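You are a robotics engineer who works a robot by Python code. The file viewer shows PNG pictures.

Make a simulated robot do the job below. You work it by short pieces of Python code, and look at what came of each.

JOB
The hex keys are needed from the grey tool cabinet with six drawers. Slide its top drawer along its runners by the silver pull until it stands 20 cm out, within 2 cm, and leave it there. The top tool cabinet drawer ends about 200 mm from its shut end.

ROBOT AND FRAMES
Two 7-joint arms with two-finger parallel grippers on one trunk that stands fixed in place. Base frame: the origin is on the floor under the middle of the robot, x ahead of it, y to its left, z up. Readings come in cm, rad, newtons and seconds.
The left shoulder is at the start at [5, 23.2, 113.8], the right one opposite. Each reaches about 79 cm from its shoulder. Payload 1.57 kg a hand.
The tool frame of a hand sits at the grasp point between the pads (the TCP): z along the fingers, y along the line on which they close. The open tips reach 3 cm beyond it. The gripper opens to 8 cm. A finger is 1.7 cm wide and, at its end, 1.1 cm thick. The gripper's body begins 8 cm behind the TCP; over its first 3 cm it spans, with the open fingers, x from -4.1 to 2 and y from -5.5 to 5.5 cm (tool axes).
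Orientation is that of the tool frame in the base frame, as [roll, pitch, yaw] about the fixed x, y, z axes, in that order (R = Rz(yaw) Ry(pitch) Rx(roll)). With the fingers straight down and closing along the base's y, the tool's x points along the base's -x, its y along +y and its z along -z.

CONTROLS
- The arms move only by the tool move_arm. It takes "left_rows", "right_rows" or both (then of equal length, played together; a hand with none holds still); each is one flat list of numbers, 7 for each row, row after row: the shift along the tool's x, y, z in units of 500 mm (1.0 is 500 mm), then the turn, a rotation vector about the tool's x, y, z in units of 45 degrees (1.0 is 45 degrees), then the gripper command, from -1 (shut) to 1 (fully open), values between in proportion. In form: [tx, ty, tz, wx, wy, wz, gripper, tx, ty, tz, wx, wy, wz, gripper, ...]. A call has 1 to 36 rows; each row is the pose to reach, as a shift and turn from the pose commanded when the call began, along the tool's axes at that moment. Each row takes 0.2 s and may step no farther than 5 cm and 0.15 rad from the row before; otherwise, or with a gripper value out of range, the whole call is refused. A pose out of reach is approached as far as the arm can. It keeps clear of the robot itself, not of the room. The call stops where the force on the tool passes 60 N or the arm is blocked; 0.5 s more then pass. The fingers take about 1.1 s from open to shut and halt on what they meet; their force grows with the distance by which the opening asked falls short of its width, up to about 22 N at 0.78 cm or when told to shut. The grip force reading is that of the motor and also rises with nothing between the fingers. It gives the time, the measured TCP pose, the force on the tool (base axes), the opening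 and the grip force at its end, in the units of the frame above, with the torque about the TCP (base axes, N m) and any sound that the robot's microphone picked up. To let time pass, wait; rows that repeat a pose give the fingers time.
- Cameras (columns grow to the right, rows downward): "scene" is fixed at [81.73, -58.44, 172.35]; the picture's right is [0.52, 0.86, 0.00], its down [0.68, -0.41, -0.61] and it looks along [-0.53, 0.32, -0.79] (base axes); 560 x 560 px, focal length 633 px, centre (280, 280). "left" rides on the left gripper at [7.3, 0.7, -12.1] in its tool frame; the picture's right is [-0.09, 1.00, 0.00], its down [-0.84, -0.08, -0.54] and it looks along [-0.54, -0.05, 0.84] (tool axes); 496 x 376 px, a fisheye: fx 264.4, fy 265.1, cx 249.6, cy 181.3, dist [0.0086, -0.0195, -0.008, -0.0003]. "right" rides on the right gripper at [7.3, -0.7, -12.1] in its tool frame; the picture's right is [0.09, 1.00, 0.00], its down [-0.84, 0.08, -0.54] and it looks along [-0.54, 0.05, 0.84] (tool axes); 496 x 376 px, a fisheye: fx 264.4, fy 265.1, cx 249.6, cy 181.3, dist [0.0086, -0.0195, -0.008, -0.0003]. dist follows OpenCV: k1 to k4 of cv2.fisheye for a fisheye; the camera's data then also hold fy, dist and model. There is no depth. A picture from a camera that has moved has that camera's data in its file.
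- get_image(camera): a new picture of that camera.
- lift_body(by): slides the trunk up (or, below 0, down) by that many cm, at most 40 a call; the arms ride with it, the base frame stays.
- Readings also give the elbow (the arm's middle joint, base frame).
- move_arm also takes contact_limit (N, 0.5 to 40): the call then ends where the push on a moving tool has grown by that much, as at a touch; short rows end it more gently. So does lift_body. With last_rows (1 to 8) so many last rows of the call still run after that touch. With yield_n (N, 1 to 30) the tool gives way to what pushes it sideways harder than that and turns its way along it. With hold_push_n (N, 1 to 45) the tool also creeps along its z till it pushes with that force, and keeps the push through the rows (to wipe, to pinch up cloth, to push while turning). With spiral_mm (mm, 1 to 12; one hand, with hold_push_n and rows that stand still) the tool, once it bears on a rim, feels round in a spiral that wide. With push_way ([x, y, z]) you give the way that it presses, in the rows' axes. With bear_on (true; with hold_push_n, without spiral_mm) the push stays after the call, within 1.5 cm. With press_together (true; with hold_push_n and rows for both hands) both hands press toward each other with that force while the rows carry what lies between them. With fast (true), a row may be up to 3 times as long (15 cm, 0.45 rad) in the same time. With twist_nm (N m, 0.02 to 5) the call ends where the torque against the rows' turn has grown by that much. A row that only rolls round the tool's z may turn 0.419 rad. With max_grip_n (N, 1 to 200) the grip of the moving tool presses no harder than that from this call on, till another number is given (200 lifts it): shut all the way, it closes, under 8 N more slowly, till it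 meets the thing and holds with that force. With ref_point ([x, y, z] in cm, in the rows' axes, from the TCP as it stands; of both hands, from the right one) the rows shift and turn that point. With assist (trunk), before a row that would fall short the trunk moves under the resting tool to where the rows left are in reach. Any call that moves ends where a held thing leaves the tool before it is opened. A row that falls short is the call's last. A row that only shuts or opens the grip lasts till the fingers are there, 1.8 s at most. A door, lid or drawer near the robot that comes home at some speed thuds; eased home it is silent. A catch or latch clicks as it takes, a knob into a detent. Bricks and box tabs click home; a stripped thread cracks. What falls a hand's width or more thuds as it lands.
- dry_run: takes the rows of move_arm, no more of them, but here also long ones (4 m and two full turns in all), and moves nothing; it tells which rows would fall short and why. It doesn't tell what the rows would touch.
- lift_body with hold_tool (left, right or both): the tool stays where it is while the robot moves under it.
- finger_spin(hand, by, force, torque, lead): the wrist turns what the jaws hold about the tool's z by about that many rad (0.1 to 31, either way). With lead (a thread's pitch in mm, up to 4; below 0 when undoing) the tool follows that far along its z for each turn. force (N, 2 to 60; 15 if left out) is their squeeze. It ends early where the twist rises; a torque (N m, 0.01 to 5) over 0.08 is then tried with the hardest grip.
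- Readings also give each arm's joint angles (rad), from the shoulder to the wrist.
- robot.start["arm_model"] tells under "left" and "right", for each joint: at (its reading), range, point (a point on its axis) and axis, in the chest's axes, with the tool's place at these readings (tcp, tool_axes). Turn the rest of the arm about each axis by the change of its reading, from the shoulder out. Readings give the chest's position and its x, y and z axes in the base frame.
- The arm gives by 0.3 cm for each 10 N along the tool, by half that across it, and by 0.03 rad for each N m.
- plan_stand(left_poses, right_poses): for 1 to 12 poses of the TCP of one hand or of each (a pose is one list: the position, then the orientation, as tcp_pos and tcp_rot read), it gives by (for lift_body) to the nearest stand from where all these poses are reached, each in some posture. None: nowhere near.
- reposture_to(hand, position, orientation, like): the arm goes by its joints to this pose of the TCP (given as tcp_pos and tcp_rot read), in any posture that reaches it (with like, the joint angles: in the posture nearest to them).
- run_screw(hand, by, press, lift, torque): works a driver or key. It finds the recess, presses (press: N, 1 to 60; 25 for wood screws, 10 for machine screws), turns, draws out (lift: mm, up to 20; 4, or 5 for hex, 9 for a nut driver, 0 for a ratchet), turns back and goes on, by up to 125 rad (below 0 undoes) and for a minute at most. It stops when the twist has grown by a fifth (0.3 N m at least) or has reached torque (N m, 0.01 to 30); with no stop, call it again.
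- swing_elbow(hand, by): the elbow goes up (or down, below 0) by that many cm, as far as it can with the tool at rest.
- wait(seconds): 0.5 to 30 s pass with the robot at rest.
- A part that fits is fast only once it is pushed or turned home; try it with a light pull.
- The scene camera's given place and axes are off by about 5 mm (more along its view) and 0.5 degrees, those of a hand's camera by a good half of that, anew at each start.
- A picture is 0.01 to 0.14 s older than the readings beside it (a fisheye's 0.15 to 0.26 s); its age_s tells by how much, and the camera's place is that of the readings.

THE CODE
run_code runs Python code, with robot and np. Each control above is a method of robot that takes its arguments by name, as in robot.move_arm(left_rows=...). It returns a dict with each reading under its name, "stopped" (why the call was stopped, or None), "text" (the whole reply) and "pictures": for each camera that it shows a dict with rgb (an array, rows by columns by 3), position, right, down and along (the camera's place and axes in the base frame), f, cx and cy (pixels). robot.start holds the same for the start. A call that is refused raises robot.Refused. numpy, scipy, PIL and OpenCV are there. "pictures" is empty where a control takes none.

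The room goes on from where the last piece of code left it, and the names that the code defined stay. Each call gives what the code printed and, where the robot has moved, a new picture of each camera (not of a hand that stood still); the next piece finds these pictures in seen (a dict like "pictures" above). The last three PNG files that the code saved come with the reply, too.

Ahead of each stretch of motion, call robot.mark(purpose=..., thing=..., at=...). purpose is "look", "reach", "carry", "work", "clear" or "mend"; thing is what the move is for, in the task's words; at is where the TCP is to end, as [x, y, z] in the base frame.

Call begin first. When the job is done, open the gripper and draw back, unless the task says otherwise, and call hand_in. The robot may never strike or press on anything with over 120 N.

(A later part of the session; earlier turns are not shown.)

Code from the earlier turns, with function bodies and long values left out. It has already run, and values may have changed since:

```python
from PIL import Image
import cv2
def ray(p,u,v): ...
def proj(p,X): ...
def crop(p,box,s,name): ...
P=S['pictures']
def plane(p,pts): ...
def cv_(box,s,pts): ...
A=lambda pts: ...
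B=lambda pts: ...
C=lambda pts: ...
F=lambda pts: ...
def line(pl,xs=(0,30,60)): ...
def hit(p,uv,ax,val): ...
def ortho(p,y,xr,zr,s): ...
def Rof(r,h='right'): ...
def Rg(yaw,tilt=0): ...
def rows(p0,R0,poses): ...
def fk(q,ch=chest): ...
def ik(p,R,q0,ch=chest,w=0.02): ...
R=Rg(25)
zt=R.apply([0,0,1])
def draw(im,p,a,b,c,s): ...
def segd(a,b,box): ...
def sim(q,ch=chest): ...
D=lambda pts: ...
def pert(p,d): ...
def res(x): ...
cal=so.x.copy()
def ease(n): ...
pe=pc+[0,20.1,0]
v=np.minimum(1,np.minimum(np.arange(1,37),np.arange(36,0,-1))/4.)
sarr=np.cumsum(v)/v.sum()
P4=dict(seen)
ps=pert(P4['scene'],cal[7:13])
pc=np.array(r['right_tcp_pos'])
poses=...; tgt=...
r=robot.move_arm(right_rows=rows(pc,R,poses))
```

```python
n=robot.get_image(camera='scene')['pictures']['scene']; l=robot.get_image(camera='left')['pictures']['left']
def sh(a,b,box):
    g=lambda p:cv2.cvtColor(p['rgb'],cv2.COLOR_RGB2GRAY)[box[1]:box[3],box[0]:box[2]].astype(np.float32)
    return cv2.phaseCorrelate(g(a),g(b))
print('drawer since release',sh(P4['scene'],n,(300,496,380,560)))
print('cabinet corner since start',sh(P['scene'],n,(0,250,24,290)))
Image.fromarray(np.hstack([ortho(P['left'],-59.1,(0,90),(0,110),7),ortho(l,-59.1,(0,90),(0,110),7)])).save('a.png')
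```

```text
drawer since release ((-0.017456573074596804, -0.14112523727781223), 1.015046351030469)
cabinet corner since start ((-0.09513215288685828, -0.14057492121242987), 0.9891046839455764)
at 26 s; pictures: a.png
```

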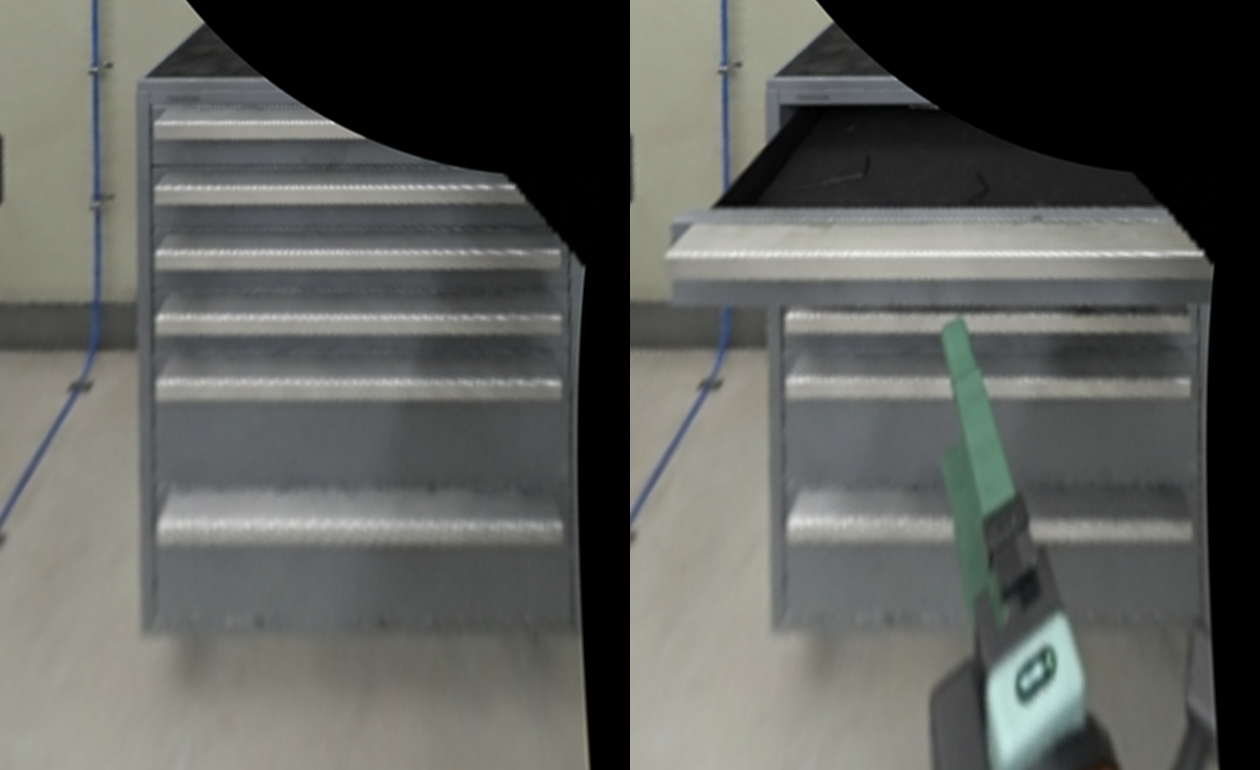

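Request:
hand_in()

```text
Handed in.
```

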